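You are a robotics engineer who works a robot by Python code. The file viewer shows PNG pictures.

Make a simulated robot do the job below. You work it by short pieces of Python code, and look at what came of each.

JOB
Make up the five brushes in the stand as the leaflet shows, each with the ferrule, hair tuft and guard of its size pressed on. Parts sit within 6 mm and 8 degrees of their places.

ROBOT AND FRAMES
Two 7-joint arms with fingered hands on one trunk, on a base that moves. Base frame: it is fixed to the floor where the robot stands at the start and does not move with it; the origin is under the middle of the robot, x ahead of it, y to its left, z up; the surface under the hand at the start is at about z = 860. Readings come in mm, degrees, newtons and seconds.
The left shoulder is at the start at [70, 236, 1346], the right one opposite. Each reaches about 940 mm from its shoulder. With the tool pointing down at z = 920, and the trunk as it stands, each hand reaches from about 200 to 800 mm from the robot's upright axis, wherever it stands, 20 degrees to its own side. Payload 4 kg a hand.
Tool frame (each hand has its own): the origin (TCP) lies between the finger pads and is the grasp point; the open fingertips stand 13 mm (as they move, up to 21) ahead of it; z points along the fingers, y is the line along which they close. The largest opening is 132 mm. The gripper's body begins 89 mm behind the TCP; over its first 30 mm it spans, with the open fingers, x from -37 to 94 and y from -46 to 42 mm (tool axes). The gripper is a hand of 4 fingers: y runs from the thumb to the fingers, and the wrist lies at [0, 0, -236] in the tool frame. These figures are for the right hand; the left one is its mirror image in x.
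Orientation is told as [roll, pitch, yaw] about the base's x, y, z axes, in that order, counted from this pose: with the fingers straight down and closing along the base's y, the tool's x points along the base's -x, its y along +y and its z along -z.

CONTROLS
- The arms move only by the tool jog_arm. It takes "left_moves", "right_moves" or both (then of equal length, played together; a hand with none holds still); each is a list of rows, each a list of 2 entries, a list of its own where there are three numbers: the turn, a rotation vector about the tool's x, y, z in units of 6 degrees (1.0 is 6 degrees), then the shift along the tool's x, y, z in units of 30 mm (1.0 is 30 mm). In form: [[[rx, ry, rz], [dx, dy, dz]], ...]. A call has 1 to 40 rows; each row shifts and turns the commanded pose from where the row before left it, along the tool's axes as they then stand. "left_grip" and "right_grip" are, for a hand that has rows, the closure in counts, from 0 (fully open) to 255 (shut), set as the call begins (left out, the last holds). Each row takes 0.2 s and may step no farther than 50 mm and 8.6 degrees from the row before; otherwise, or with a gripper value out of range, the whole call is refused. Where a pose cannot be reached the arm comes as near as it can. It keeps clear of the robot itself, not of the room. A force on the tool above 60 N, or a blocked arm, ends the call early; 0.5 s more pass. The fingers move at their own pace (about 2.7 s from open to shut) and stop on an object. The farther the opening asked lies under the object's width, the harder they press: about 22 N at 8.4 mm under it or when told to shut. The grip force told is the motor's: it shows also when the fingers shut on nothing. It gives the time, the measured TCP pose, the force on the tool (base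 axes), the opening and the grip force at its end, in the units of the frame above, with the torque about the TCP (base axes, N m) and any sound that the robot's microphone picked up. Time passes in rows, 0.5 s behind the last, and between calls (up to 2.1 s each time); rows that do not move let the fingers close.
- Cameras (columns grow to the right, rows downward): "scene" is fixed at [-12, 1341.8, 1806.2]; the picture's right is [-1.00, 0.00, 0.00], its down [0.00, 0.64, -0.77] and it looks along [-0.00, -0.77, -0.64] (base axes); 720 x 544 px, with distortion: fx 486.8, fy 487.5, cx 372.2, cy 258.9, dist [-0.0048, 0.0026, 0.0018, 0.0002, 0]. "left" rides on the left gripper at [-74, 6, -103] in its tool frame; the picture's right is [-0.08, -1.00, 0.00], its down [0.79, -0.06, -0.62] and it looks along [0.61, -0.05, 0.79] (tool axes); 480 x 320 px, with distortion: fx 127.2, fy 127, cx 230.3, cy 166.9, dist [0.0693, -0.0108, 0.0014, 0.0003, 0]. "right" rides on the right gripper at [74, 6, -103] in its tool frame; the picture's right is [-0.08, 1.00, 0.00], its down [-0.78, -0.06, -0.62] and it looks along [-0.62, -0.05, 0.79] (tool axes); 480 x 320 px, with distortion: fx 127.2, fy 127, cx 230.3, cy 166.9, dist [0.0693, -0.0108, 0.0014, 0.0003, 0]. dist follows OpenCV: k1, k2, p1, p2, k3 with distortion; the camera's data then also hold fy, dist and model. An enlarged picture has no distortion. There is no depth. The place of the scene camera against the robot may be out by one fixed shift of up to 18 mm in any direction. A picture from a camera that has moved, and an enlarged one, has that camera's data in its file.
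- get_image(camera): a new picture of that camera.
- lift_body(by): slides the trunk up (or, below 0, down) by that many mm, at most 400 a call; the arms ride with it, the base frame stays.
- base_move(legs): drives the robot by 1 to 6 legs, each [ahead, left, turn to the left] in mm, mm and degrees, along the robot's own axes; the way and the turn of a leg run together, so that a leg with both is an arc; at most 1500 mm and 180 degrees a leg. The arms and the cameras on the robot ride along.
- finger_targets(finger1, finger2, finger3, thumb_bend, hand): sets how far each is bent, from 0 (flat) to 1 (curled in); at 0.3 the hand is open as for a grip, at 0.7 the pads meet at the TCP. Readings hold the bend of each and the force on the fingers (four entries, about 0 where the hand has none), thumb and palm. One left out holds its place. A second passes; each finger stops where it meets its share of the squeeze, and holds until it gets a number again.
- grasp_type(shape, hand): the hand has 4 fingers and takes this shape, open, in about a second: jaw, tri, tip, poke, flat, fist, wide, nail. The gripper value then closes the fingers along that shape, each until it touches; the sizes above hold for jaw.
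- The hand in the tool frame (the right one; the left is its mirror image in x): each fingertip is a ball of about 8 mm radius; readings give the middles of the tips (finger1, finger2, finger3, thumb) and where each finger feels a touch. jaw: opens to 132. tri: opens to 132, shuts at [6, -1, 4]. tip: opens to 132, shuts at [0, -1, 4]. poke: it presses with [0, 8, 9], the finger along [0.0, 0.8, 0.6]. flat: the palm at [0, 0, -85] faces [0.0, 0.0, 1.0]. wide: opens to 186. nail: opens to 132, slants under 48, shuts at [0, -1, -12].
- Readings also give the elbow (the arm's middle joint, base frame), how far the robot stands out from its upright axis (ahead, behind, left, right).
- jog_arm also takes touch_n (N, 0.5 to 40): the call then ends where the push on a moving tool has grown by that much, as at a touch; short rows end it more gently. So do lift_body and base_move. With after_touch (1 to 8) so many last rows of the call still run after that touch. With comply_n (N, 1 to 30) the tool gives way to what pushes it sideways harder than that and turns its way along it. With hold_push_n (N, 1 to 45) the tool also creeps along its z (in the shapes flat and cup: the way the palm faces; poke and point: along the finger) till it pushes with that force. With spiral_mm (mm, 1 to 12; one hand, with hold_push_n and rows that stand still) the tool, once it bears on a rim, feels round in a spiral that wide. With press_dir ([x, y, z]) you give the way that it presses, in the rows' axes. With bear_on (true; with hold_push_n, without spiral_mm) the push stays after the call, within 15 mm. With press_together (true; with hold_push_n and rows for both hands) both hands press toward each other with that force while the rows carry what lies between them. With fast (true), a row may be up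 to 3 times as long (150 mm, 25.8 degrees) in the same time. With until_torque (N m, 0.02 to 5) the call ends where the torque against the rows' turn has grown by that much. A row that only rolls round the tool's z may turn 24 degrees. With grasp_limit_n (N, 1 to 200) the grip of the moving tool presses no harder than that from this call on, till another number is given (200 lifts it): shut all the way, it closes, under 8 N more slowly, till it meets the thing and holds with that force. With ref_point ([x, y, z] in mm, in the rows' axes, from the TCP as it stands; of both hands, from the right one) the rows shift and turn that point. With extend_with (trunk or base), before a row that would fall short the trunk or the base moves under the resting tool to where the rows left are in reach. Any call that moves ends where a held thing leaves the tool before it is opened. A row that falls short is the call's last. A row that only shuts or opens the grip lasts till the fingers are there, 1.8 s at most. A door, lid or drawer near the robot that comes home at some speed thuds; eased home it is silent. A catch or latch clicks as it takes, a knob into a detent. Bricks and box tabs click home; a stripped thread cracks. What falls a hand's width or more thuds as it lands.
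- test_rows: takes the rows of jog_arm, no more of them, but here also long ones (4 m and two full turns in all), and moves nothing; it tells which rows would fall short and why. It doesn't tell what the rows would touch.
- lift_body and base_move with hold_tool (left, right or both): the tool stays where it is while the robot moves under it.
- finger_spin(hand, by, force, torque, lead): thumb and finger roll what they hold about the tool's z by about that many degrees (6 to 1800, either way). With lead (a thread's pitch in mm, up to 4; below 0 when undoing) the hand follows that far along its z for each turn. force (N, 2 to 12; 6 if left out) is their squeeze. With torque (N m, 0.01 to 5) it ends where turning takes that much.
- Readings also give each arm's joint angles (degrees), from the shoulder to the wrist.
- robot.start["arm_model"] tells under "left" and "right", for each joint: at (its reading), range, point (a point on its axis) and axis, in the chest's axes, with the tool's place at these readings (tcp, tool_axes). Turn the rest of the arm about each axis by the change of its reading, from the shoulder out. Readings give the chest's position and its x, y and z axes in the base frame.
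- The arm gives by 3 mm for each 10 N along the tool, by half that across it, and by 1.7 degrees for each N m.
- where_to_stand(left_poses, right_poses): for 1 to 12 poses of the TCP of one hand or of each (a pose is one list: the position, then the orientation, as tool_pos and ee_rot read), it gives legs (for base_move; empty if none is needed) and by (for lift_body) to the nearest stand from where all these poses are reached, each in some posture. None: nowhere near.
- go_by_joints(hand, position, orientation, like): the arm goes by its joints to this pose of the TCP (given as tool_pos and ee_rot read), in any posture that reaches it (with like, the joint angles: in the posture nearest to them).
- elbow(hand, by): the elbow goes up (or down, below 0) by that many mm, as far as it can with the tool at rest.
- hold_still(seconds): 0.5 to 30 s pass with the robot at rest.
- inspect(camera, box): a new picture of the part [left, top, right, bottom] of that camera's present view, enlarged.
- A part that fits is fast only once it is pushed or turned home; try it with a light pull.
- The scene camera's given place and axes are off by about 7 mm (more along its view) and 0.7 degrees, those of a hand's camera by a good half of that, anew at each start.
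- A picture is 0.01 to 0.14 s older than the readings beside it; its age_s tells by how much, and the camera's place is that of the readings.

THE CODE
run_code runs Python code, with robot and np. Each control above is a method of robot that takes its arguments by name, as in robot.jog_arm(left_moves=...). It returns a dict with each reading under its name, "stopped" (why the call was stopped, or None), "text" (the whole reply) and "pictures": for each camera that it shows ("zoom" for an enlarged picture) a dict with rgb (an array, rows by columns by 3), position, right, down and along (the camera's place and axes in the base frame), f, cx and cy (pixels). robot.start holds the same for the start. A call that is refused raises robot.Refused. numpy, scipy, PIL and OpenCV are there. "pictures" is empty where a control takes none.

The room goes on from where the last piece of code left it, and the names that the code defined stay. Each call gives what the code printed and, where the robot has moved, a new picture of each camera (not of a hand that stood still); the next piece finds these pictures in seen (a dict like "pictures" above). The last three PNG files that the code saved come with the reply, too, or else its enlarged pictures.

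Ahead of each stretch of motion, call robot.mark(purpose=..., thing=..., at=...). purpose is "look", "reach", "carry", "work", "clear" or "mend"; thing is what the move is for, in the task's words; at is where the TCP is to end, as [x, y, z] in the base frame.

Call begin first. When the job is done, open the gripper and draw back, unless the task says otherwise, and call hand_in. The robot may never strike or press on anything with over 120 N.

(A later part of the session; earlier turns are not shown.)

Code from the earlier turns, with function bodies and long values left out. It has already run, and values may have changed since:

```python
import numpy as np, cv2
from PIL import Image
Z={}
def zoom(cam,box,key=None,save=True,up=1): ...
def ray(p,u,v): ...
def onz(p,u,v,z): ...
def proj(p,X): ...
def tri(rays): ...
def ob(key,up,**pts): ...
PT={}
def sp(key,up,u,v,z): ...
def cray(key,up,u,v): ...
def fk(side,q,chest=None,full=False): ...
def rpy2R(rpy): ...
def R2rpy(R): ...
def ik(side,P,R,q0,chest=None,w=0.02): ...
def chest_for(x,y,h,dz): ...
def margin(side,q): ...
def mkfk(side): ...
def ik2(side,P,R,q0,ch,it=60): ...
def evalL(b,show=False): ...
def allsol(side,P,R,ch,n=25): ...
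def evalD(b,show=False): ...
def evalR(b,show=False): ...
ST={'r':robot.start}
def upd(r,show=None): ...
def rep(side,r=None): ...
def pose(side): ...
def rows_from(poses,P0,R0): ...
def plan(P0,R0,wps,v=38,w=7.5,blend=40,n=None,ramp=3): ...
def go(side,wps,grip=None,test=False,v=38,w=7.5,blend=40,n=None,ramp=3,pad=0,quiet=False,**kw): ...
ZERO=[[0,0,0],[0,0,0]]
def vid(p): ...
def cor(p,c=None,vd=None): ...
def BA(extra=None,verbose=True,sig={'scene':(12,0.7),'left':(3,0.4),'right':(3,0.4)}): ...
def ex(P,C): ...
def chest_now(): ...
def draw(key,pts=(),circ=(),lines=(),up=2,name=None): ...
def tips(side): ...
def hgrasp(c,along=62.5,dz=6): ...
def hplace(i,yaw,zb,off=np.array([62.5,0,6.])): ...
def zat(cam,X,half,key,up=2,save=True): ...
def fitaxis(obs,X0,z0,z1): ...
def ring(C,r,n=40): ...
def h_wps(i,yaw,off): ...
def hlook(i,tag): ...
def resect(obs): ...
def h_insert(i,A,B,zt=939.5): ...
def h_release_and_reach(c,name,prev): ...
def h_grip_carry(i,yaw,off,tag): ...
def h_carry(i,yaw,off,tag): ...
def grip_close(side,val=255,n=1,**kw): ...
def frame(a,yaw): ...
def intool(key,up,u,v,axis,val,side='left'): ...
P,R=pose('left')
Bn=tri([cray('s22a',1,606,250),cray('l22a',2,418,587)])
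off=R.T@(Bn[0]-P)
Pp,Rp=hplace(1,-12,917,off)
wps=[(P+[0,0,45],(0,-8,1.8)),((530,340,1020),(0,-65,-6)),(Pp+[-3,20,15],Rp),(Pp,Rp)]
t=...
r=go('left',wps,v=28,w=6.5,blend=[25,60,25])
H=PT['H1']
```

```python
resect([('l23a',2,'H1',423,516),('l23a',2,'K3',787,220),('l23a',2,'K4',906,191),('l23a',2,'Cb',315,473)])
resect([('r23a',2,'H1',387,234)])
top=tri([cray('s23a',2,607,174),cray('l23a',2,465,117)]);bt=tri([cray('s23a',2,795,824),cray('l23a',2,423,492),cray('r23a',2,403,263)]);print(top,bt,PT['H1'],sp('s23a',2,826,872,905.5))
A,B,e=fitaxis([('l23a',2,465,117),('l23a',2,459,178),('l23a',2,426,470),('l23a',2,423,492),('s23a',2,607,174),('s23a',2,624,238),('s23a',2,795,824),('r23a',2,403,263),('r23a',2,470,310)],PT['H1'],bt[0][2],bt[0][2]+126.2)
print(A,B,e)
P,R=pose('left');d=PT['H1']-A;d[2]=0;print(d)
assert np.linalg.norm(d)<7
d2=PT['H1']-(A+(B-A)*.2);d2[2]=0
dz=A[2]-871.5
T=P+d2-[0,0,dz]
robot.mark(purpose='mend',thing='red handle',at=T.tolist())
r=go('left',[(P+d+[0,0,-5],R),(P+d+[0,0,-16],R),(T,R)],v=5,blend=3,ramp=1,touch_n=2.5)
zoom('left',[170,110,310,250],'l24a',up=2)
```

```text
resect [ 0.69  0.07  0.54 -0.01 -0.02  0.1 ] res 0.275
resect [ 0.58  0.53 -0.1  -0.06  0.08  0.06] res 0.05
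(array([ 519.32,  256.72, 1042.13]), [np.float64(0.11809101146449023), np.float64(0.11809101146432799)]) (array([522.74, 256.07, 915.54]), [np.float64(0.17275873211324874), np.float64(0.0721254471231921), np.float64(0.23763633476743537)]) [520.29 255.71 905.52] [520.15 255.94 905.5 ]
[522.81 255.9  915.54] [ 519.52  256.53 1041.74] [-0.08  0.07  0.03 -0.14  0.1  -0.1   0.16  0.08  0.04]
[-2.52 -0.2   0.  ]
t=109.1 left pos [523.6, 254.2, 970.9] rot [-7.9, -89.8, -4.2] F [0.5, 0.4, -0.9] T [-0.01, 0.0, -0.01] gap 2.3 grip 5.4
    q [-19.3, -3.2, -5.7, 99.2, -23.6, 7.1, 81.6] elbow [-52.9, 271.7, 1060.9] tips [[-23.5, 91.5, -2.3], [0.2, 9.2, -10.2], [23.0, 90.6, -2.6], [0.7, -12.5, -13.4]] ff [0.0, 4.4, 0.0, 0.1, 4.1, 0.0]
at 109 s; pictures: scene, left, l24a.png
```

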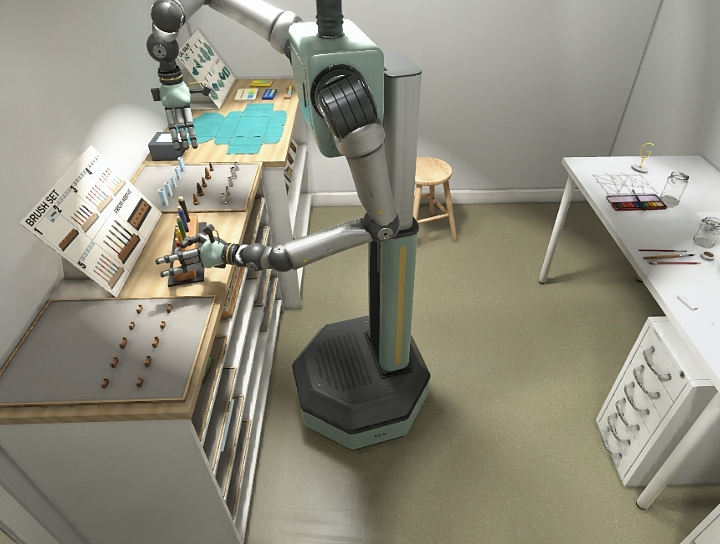

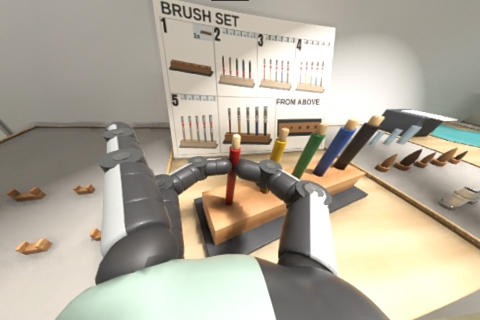

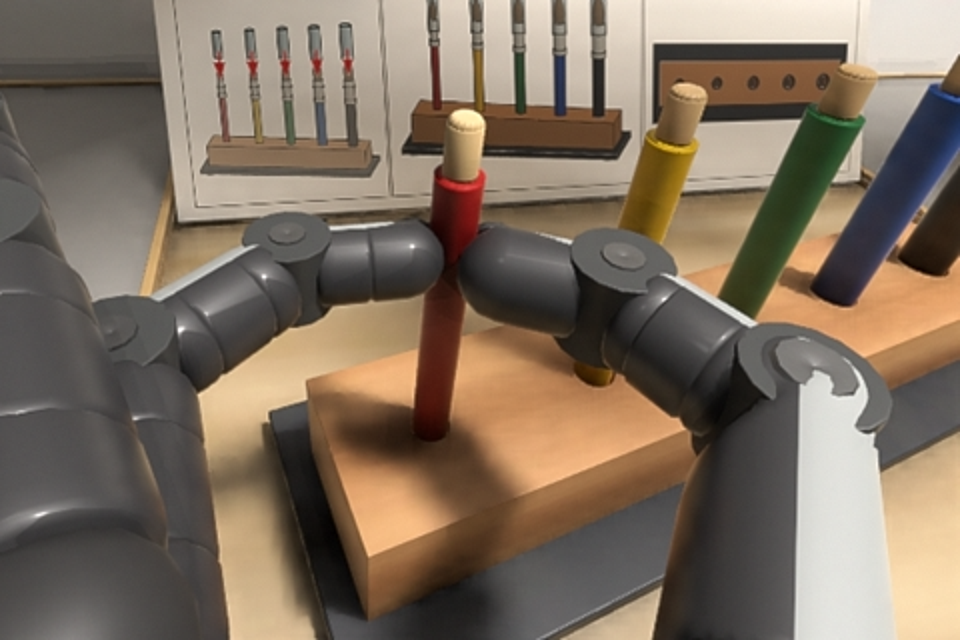

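```python
P,R=pose('left')
for T,yaw in [((325,175,925),-30),((335,200,925),-30),((335,215,925),-25),((340,240,925),-30)]:
    T=np.array(T,float)
    wps=[(P-R[:,2]*70,R),(np.array([385,T[1]+35,955]),(0,-90,(yaw-12)/2)),(T,(0,-90,yaw))]
    t=robot.test_rows(left_moves=rows_from(plan(P,R,wps,v=30,blend=30),P,R))['text'];print(T,yaw,t)
    print(ik2('left',T,rpy2R((0,-90,yaw)),ST['r']['left_joint angles'],chest_now()))
```

```text
[325. 175. 925.] -30 every row is in reach
left fingertips at the last pose, as now bent (base frame): [[368.0, 254.0, 946.0], [321.0, 187.0, 923.0], [369.0, 253.0, 900.0], [308.0, 170.0, 923.0]]
(array([-25.02,  35.31, -45.76, 104.22,  10.5 ,  26.98,  98.49]), np.float64(39.7843025036364), array([-129.26,  463.39, 1119.03]))
[335. 200. 925.] -30 every row is in reach
left fingertips at the last pose, as now bent (base frame): [[378.0, 280.0, 947.0], [331.0, 212.0, 923.0], [378.0, 278.0, 901.0], [318.0, 195.0, 923.0]]
(array([-26.76,  34.83, -38.71, 103.98,   4.49,  27.92,  98.86]), np.float64(39.24161794851797), array([-135.02,  461.61, 1121.3 ]))
[335. 215. 925.] -25 every row is in reach
left fingertips at the last pose, as now bent (base frame): [[370.0, 298.0, 946.0], [330.0, 226.0, 923.0], [371.0, 296.0, 900.0], [318.0, 209.0, 923.0]]
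(array([-29.53,  33.22, -37.03, 104.38,   7.97,  27.86,  98.64]), np.float64(36.47448533278265), array([-147.27,  450.05, 1122.71]))
[340. 240. 925.] -30 every row is in reach
left fingertips at the last pose, as now bent (base frame): [[383.0, 320.0, 947.0], [336.0, 252.0, 923.0], [383.0, 318.0, 901.0], [323.0, 235.0, 923.0]]
(array([-30.99,  31.86, -24.88, 103.26,  -8.63,  30.01,  96.98]), np.float64(35.006196946240706), array([-151.05,  446.47, 1123.35]))
at 109 s; pictures: scene
```

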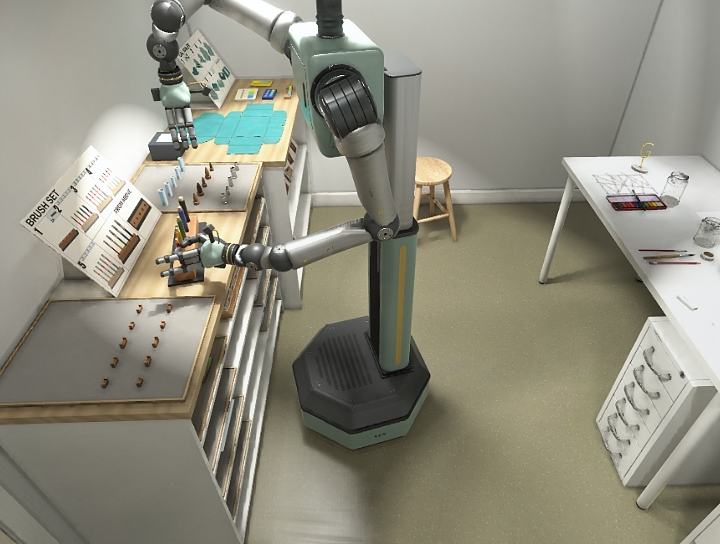

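```python
T=np.array([328,175,925.]);yaw=-30
robot.mark(purpose='clear',thing='red handle',at=T.tolist())
upd(robot.jog_arm(left_moves=[ZERO],left_grip=200,grasp_limit_n=200))
P,R=pose('left')
wps=[(P-R[:,2]*70,R),(np.array([385,T[1]+35,955]),(0,-90,(yaw-12)/2)),(T,(0,-90,yaw))]
r=go('left',wps,v=30,blend=30)
zat('left',np.array([545,146,970.]),150,'l25a',up=3)
zat('scene',np.array([545,146,950.]),150,'s25a',up=2)
zat('right',np.array([545,146,950.]),150,'r25a',up=3)
```

```text
t=113.3 left pos [328.4, 173.8, 923.0] rot [-126.7, -89.8, 96.9] F [0.6, -0.3, -0.9] T [-0.05, 0.01, -0.03] gap 27.8 grip 0.0
    q [-38.2, 10.0, -9.5, 102.4, -35.4, 23.7, 76.5] elbow [-171.8, 319.2, 1108.2] tips [[-23.1, 101.8, -11.4], [-0.1, 22.1, -10.3], [22.8, 102.2, -12.0], [-0.3, -23.4, -12.6]] ff [0.1, 0.0, 0.0, 0.0, 0.1, 0.0]
at 113 s; pictures: scene, left, l25a.png, s25a.png, r25a.png
```

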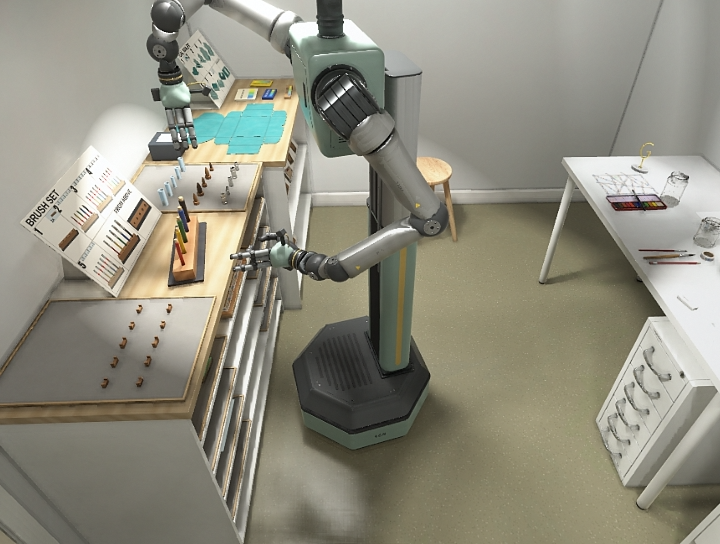

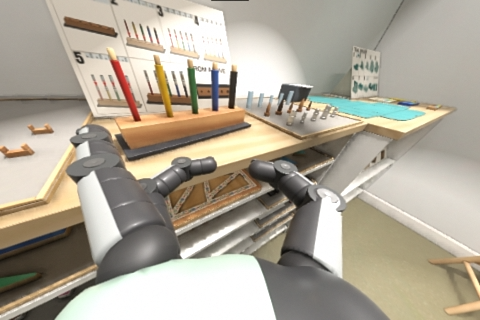

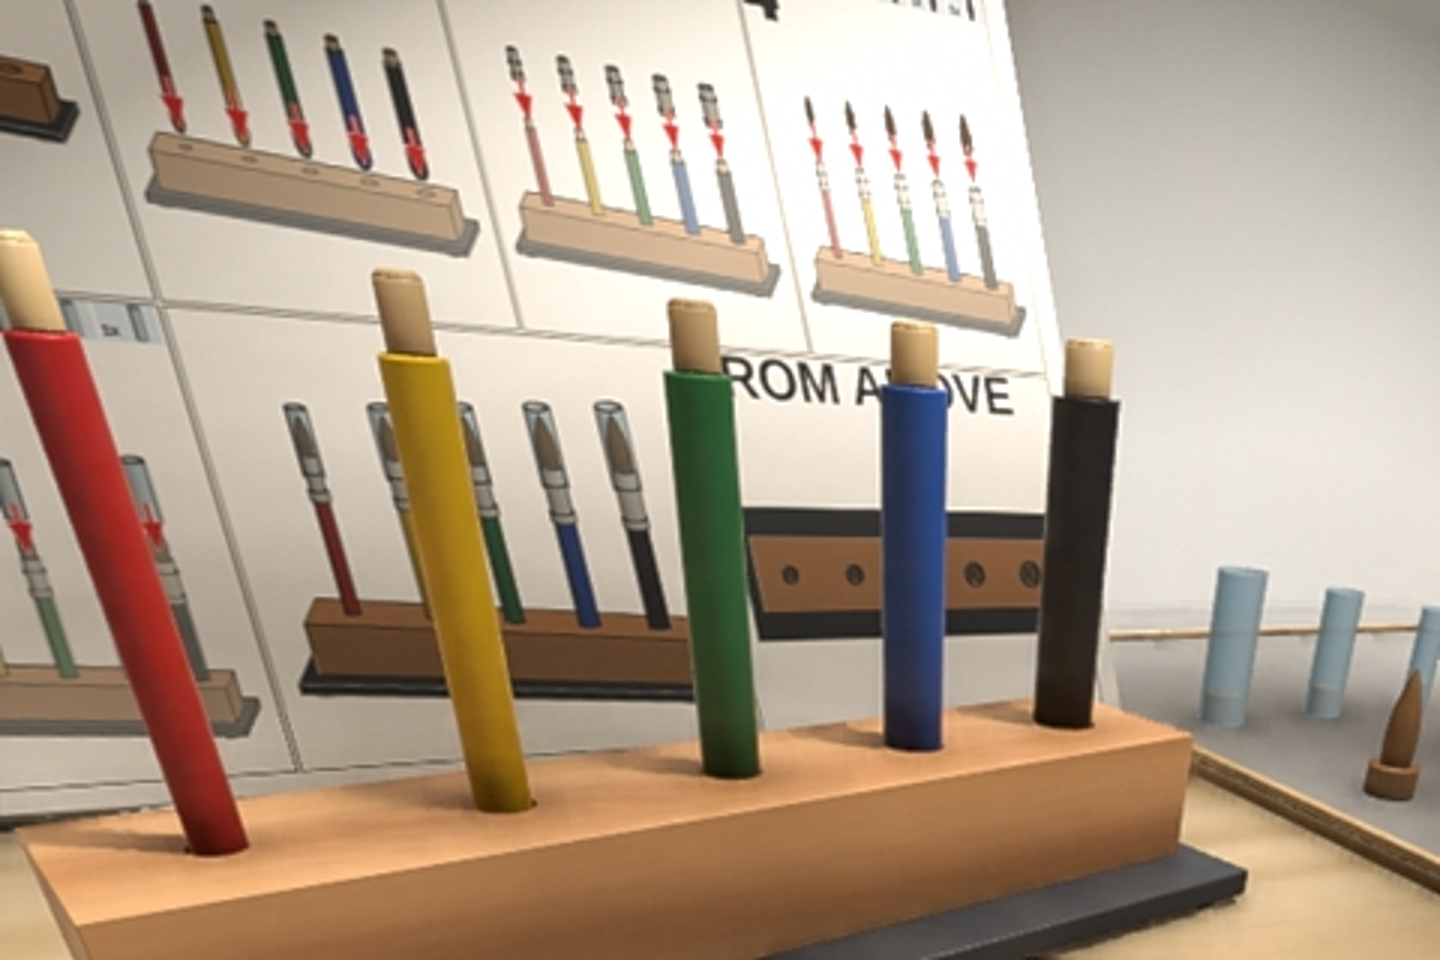

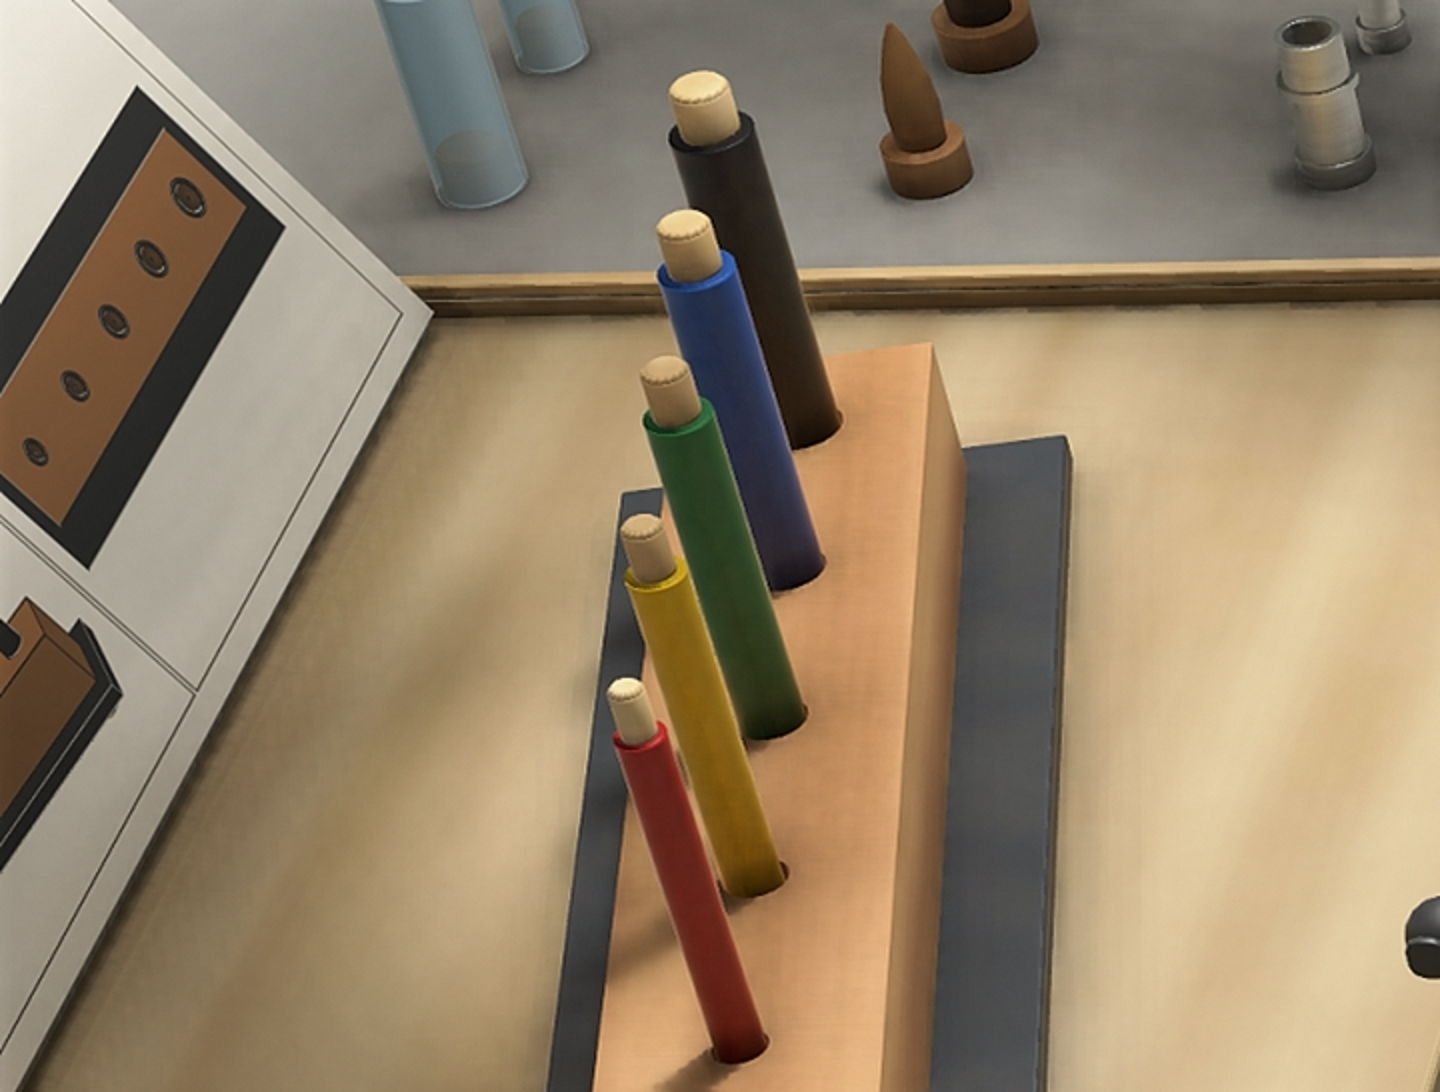

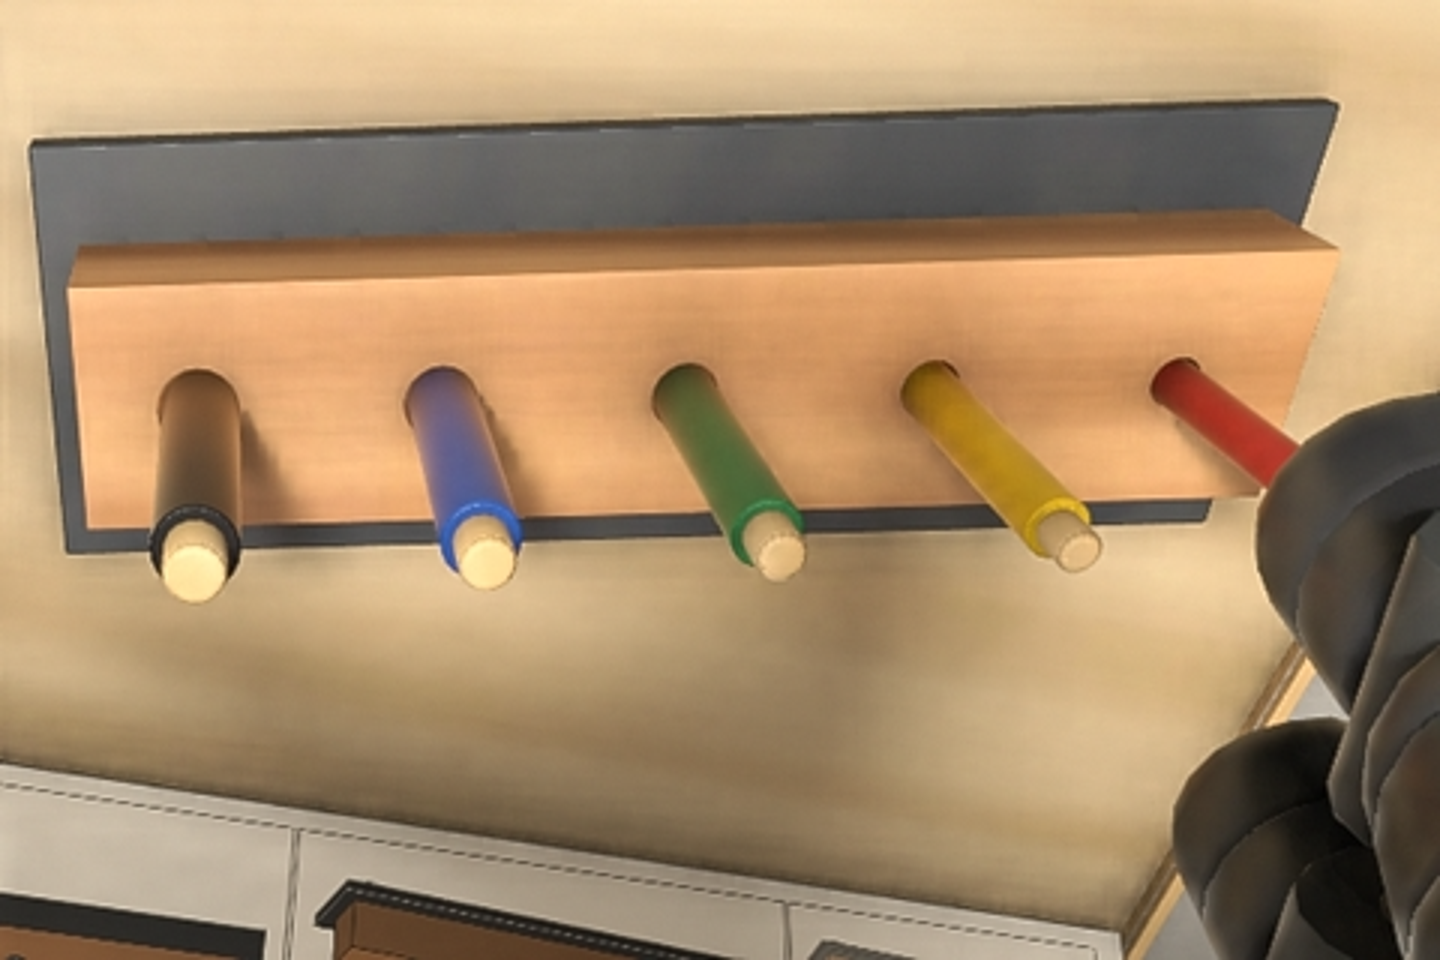

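```python
ob('s25a',2,K5=(701,86),K4=(684,225),K3=(665,369),K2=(643,527),K1=(626,688),Cc=(932,343))
ob('r25a',3,K5=(194,573),K4=(487,564),K3=(782,557),K2=(1080,551),Ca=(1339,248),Cc=(68,289),Cd=(88,528),Ce=(1270,209))
ob('l25a',3,K5=(1090,341),K4=(914,324),K3=(692,301),K2=(395,272),Ca=(80,925),Cb=(17,829),Cc=(1191,736),G5=(1243,570),G4=(1344,591),T5=(1418,669))
zat('left',PT['H1']+[0,0,85],45,'l25b',up=2)
def rect(key,X,w=20,z0=-10,z1=50,s=10,marks=()):
    """upright view in the vertical plane through X that faces the camera; returns image"""
    p=cor(Z[key]);X=np.array(X,float);n=X-p['position'];n[2]=0;n/=np.linalg.norm(n);e=np.array([n[1],-n[0],0])
    a=np.arange(-w*s,w*s+1)/s;b=np.arange(z1*s,z0*s-1,-1)/s
    G=X+a[None,:,None]*e+b[:,None,None]*np.array([0,0,1.]);uv=proj(p,G).astype(np.float32)
    im=cv2.remap(Z[key]['rgb'],uv[...,0],uv[...,1],cv2.INTER_CUBIC)
    for k in range(-w,w+1):
        L=10 if k%5==0 else 4
        for y0,sg in ((0,1),(im.shape[0]-1,-1)): cv2.line(im,((k+w)*s,y0),((k+w)*s,y0+sg*L),(255,0,255),1)
    for z in range(int(np.ceil(X[2]+z0)),int(X[2]+z1)+1):
        y=int(round((X[2]+z1-z)*s));L=10 if z%5==0 else 4;cv2.line(im,(0,y),(L,y),(255,0,255),1)
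        if z%10==0: cv2.putText(im,str(z),(12,y+4),0,.4,(255,0,255),1)
    for y in range(0,im.shape[0],8): im[y:y+2,w*s]=(0,255,0)
    cv2.putText(im,key,(im.shape[1]-60,25),0,.45,(255,0,255),1)
    RECT[key]=(X,e,w,z1,s)
    return im
RECT={}
def save(ims,name):
    h=max(i.shape[0] for i in ims);ims=[np.pad(i,((0,h-i.shape[0]),(0,0),(0,0))) for i in ims]
    Image.fromarray(np.hstack(ims)).save(name+'.png')
s=BA(ex)
ims=[]
for n in ['F4','F1','F3','F5','F2']:
    X=PT[n].copy();X[2]=865;zat('scene',X+[0,0,20],50,'sf',save=False);ims.append(rect('sf',X,14,-10,55))
save(ims,'fer')
ims=[]
for n in ['T1','T3','T5','T2','T4']:
    X=PT[n].copy();X[2]=865;zat('scene',X+[0,0,25],50,'sf',save=False);ims.append(rect('sf',X,14,-10,60))
save(ims,'tuf')
```

```text
{'scene': array([-2.07, -5.6 , -0.21,  0.52,  0.59,  0.36]), 'left': array([-2.53,  2.14, -0.96,  0.1 , -0.39, -0.07]), 'right': array([-1.17, -0.28,  0.67,  0.26, -0.19,  0.32])}
sd [2.65 2.18 3.32 0.07 0.1  0.13 1.71 0.72 0.99 0.12 0.07 0.09 1.8  1.2  0.97 0.15 0.1  0.09] [0.83 1.91 0.93]
max res {'l0a': 0.1, 'l0b': 0.6, 'l0c': 0.1, 'l1a': 0.4, 'l1b': 0.2, 'l25a': 0.6, 'l2a': 0.4, 'l2b': 0.4, 'l5a': 0.7, 'r0a': 0.2, 'r0b': 0.1, 'r0c': 0.3, 'r0d': 0.1, 'r0e': 0.1, 'r0f': 0.1, 'r1a': 0.4, 'r1b': 0.4, 'r1c': 0.3, 'r25a': 0.5, 'r5a': 0.1, 's0a': 0.3, 's0b': 0.3, 's0c': 0.4, 's0d': 0.4, 's25a': 0.3, 's5a': 0.3}
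left [ 0.14  0.2  -0.29 -0.04  0.08 -0.05]
left [-0.73 -0.28 -0.39 -0.05 -0.02  0.06]
left [ 0.03 -0.06 -0.16  0.01  0.01 -0.01]
left [-0.57 -0.36  0.43  0.07 -0.03  0.08]
left [ 1.    0.67  0.35  0.01 -0.06 -0.07]
right [-0.44 -0.04  0.7  -0.02 -0.03  0.04]
right [ 1.29  0.35  0.14 -0.06  0.03  0.01]
right [-0.91 -0.1  -0.06  0.01 -0.07 -0.01]
right [ 0.09 -0.23 -0.74  0.08  0.06 -0.02]
{'Bb': [501.7, 580.1, 882.9], 'Bg': [505.2, 400.4, 881.3], 'Bk': [502.9, 520.4, 883.4], 'Br': [504.0, 460.4, 879.6], 'By': [500.1, 640.4, 881.1], 'Ca': [487.3, 275.9, 905.6], 'Cb': [541.5, 288.3, 905.7], 'Cc': [548.9, 4.0, 905.8], 'Cd': [603.1, 16.3, 905.8], 'Ce': [487.4, 276.2, 871.1], 'Cf': [464.0, 280.3, 869.6], 'F1': [497.2, -368.0, 900.4], 'F2': [496.2, -308.1, 909.6], 'F3': [495.1, -248.4, 903.4], 'F4': [493.8, -188.5, 897.5], 'F5': [492.7, -128.9, 906.3], 'G1': [706.2, -363.3, 922.3], 'G2': [705.5, -304.0, 913.8], 'G3': [704.6, -244.4, 909.5], 'G4': [703.5, -184.5, 917.3], 'G5': [702.1, -124.6, 925.6], 'H1': [520.7, 255.0, 905.9], 'H2': [532.9, 200.4, 905.9], 'H3': [545.3, 146.0, 905.8], 'H4': [557.6, 91.3, 905.9], 'H5': [570.0, 36.8, 905.8], 'K2': [533.3, 201.1, 996.1], 'K3': [545.0, 146.1, 996.4], 'K4': [557.1, 92.0, 996.2], 'K5': [569.3, 37.8, 996.4], 'Sb': [616.7, 582.8, 882.9], 'Sg': [620.1, 402.7, 881.4], 'Sk': [617.9, 522.8, 883.7], 'Sr': [618.7, 462.6, 879.5], 'Sy': [615.0, 642.8, 881.0], 'T1': [596.8, -365.8, 903.4], 'T2': [595.2, -305.5, 916.5], 'T3': [594.7, -246.4, 907.5], 'T4': [593.8, -186.8, 919.4], 'T5': [592.4, -127.3, 911.4], 'Xk1': [572.6, 35.6, 1039.3], 'Xk2': [572.8, 35.5, 1027.8]}
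at 113 s; pictures: l25b.png, fer.png, tuf.png
```

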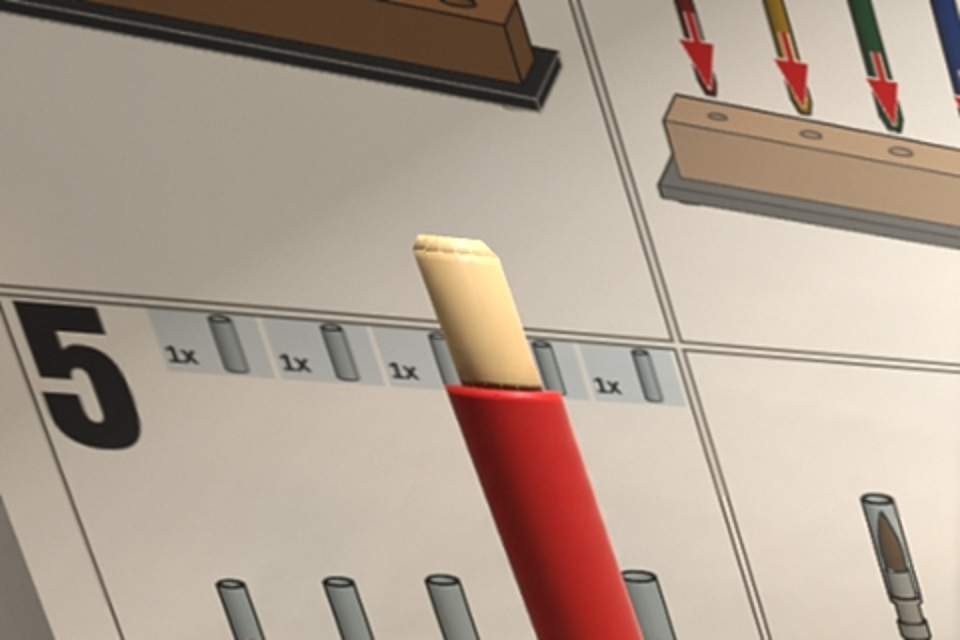

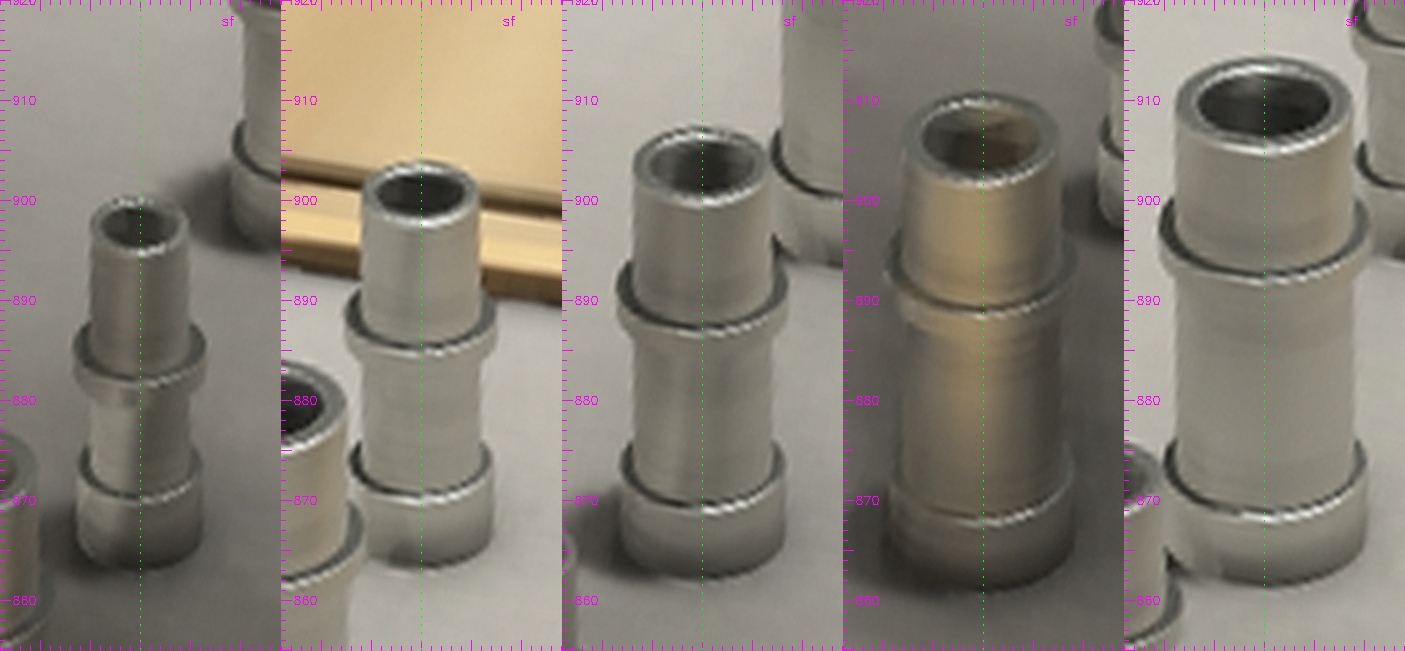

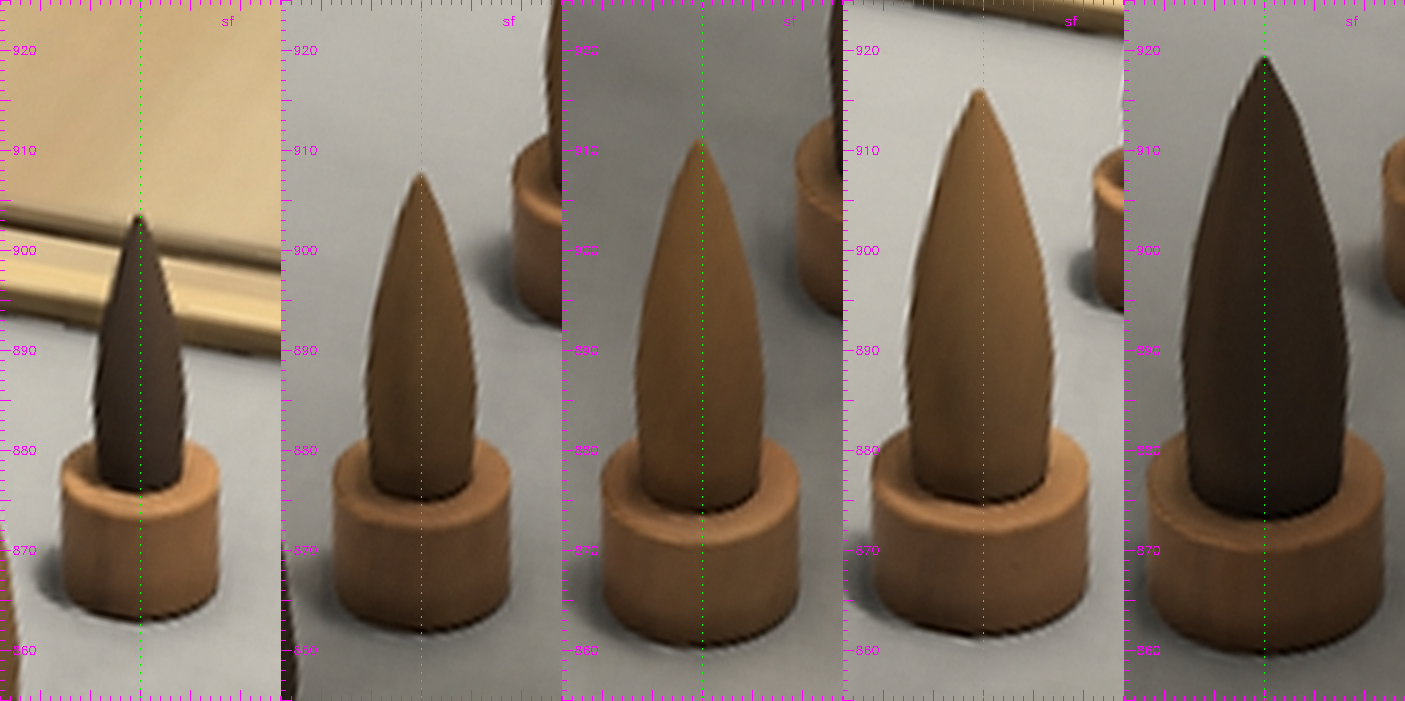

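```python
ob('l25b',2,K1=(450,238))
FER={1:'F4',2:'F1',3:'F3',4:'F5',5:'F2'};TUF={1:'T1',2:'T3',3:'T5',4:'T2',5:'T4'};GUA={1:'G3',2:'G2',3:'G4',4:'G1',5:'G5'}
DIA={1:10,2:12,3:14,4:16,5:18};COL={1:'red',2:'yellow',3:'green',4:'blue',5:'black'}
RT=rpy2R((0,0,90))
T=PT['F4']+[0,0,28]
wps=[(T+[0,10,80],(0,0,80)),(T,RT)]
P,R=pose('right')
t=robot.test_rows(right_moves=rows_from(plan(P,R,wps+[(T-[0,0,45],RT)],blend=[60,1]),P,R))['text'];print(t)
assert 'every row' in t
robot.mark(purpose='reach',thing='ferrule for the red brush',at=T.tolist())
r=upd(robot.grasp_type(shape='tip',hand='right'),'right')
r=go('right',wps,grip=205,blend=60)
zoom('right',[190,115,290,195],'r26a',up=2)
zat('scene',T+[0,0,-10],90,'s26a',up=2)
zat('left',T+[-20,0,-10],100,'l26a',up=2)
```

```text
every row is in reach
right fingertips at the last pose, as now bent (base frame): [[418.0, -211.0, 876.0], [418.0, -188.0, 876.0], [418.0, -165.0, 876.0], [567.0, -189.0, 877.0]]
t=114.2 right pos [503.7, 34.1, 1207.8] rot [-0.1, 0.1, 15.9] F [-0.3, 0.6, -0.3] T [0.05, 0.01, 0.02] gap 132.1 grip 0.0
    q [119.6, 38.4, -103.6, 118.3, -83.7, 22.6, 78.4] elbow [452.7, -251.2, 1533.4] tips [[22.3, 99.8, -9.8], [-0.5, 74.6, 4.9], [-22.7, 100.1, -9.4], [0.1, -76.0, 3.7]] ff [0.0, 0.0, 0.0, 0.1, 0.0, 0.0]
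t=117.8 right pos [496.1, -188.3, 924.7] rot [-0.3, -0.1, 89.9] F [0.7, 0.6, 0.7] T [0.0, -0.03, 0.0] gap 25.6 grip 0.0
    q [92.1, 69.9, -124.2, 115.3, -59.9, -12.7, -32.3] elbow [375.0, -398.8, 1383.6] tips [[23.5, 101.0, -10.4], [-0.7, 21.1, 4.8], [-22.8, 100.8, -11.3], [-0.1, -23.0, 4.1]] ff [0.1, 0.0, 0.1, 0.0, 0.0, 0.1]
at 118 s; pictures: scene, right, left, r26a.png, s26a.png, l26a.png
```

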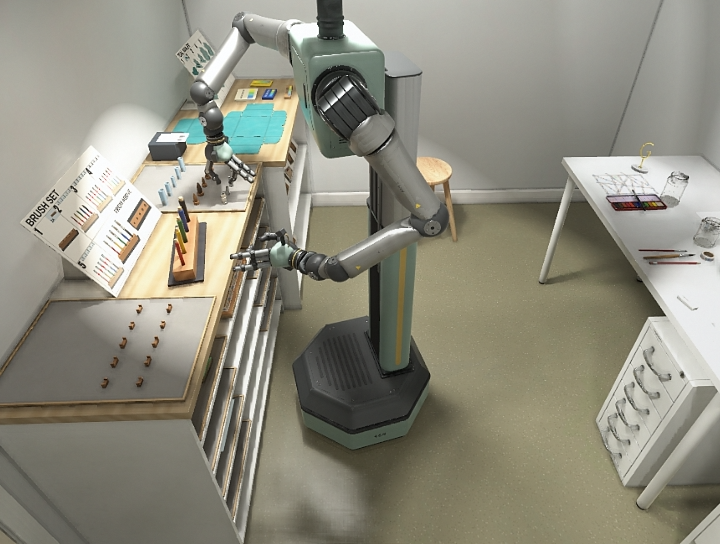

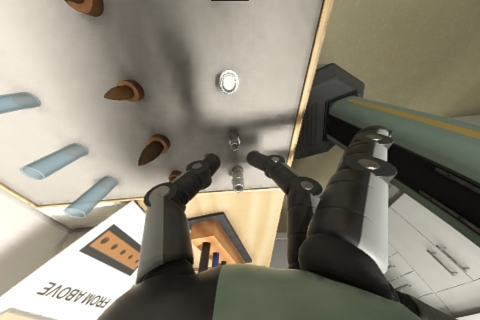

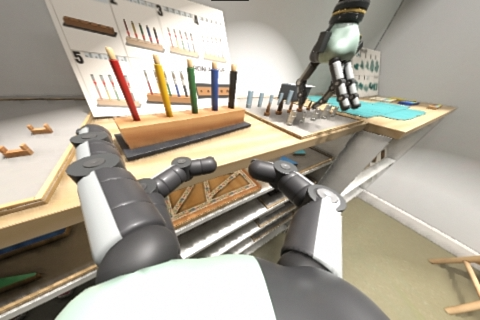

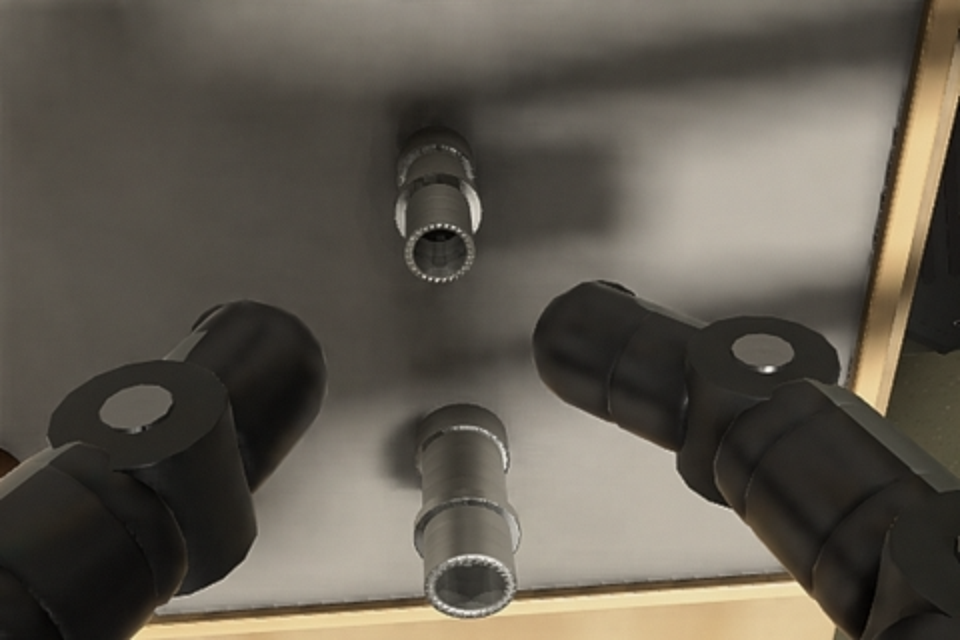

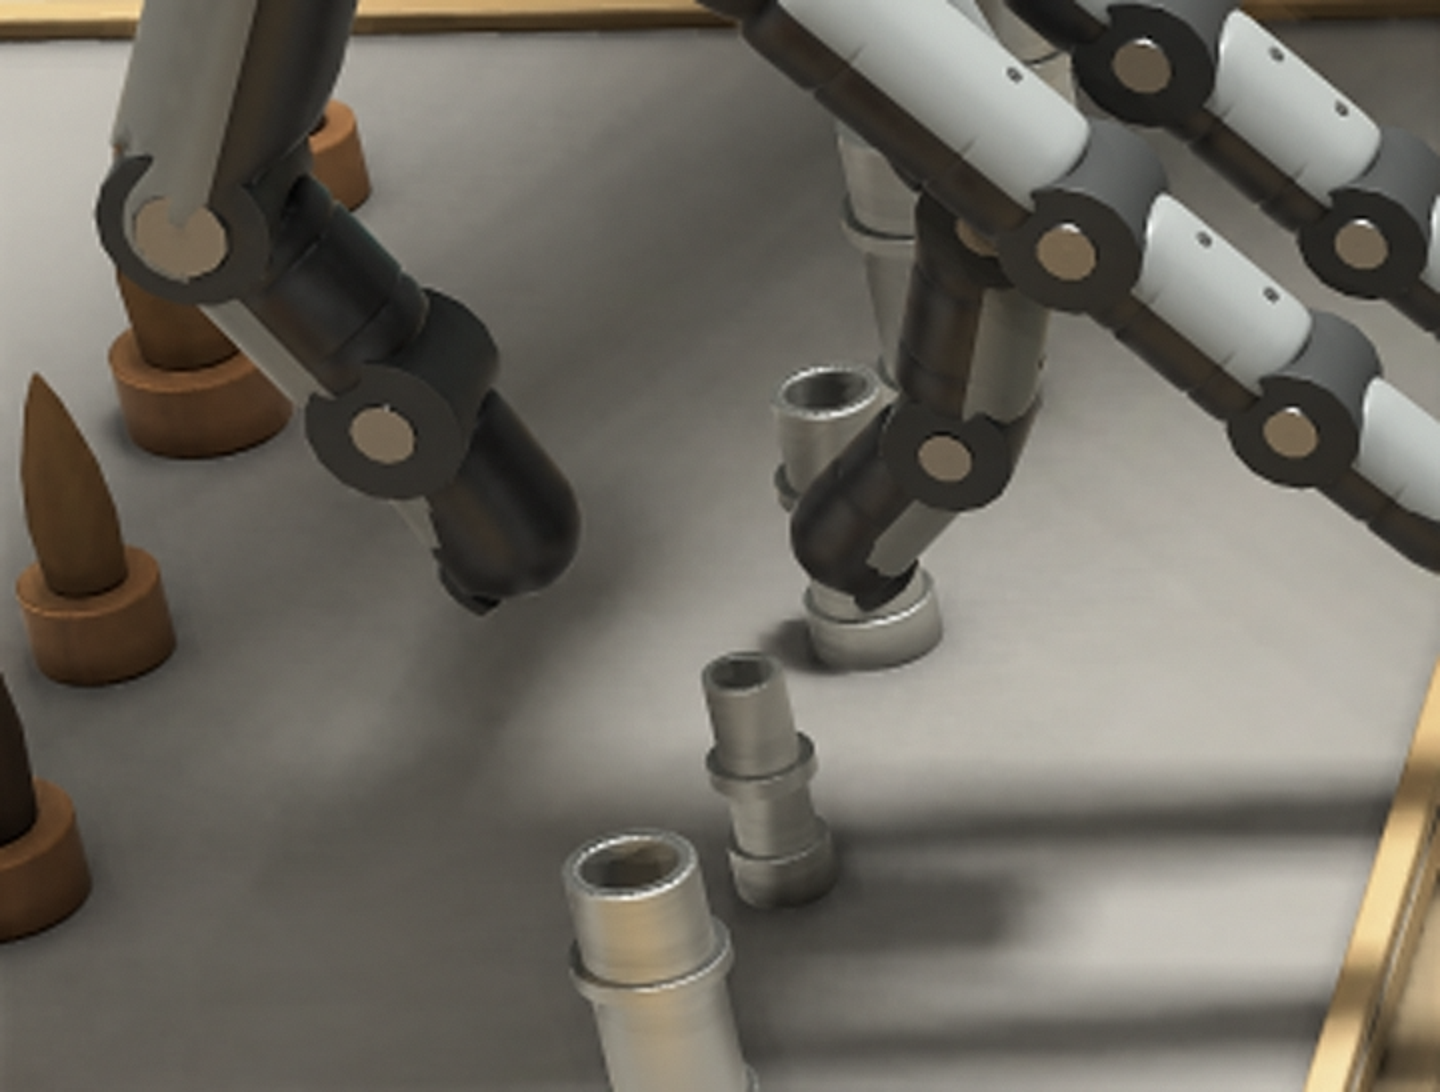

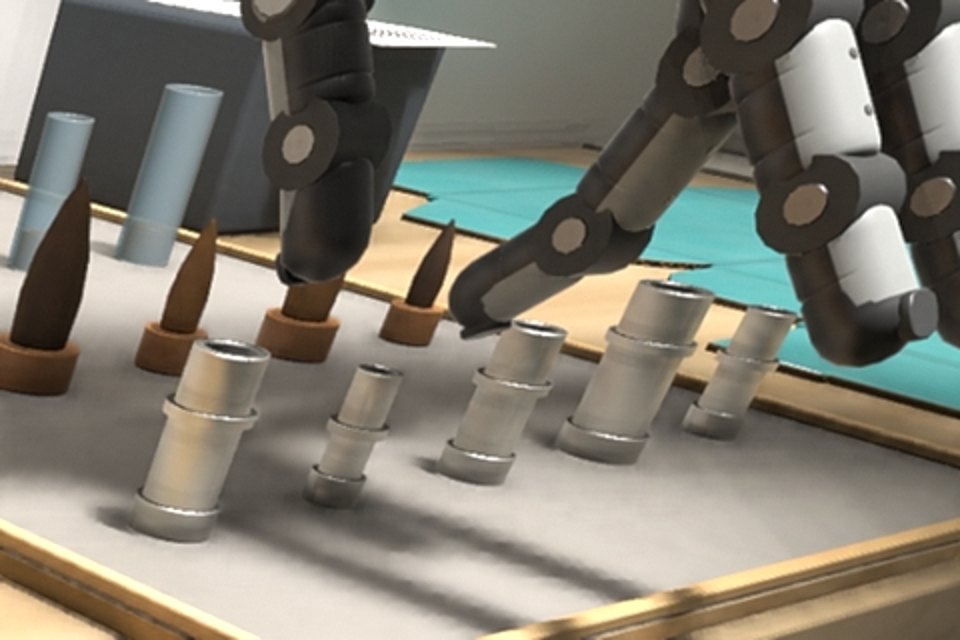

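```python
ob('r26a',2,F4=(439.5,252.5),F5=(470,586))
ob('l26a',2,F5=(232,349),F4=(380,371),F3=(540,329),F2=(677,290),F1=(772,312),T4=(84,176),T3=(215,218),T1=(454,219),G2=(70,118),G1=(194,91))
zoom('right',[90,55,255,175],'r26b',up=3)
zoom('right',[0,85,130,225],'r26c',up=3)
```

```text
at 118 s; pictures: r26b.png, r26c.png
```

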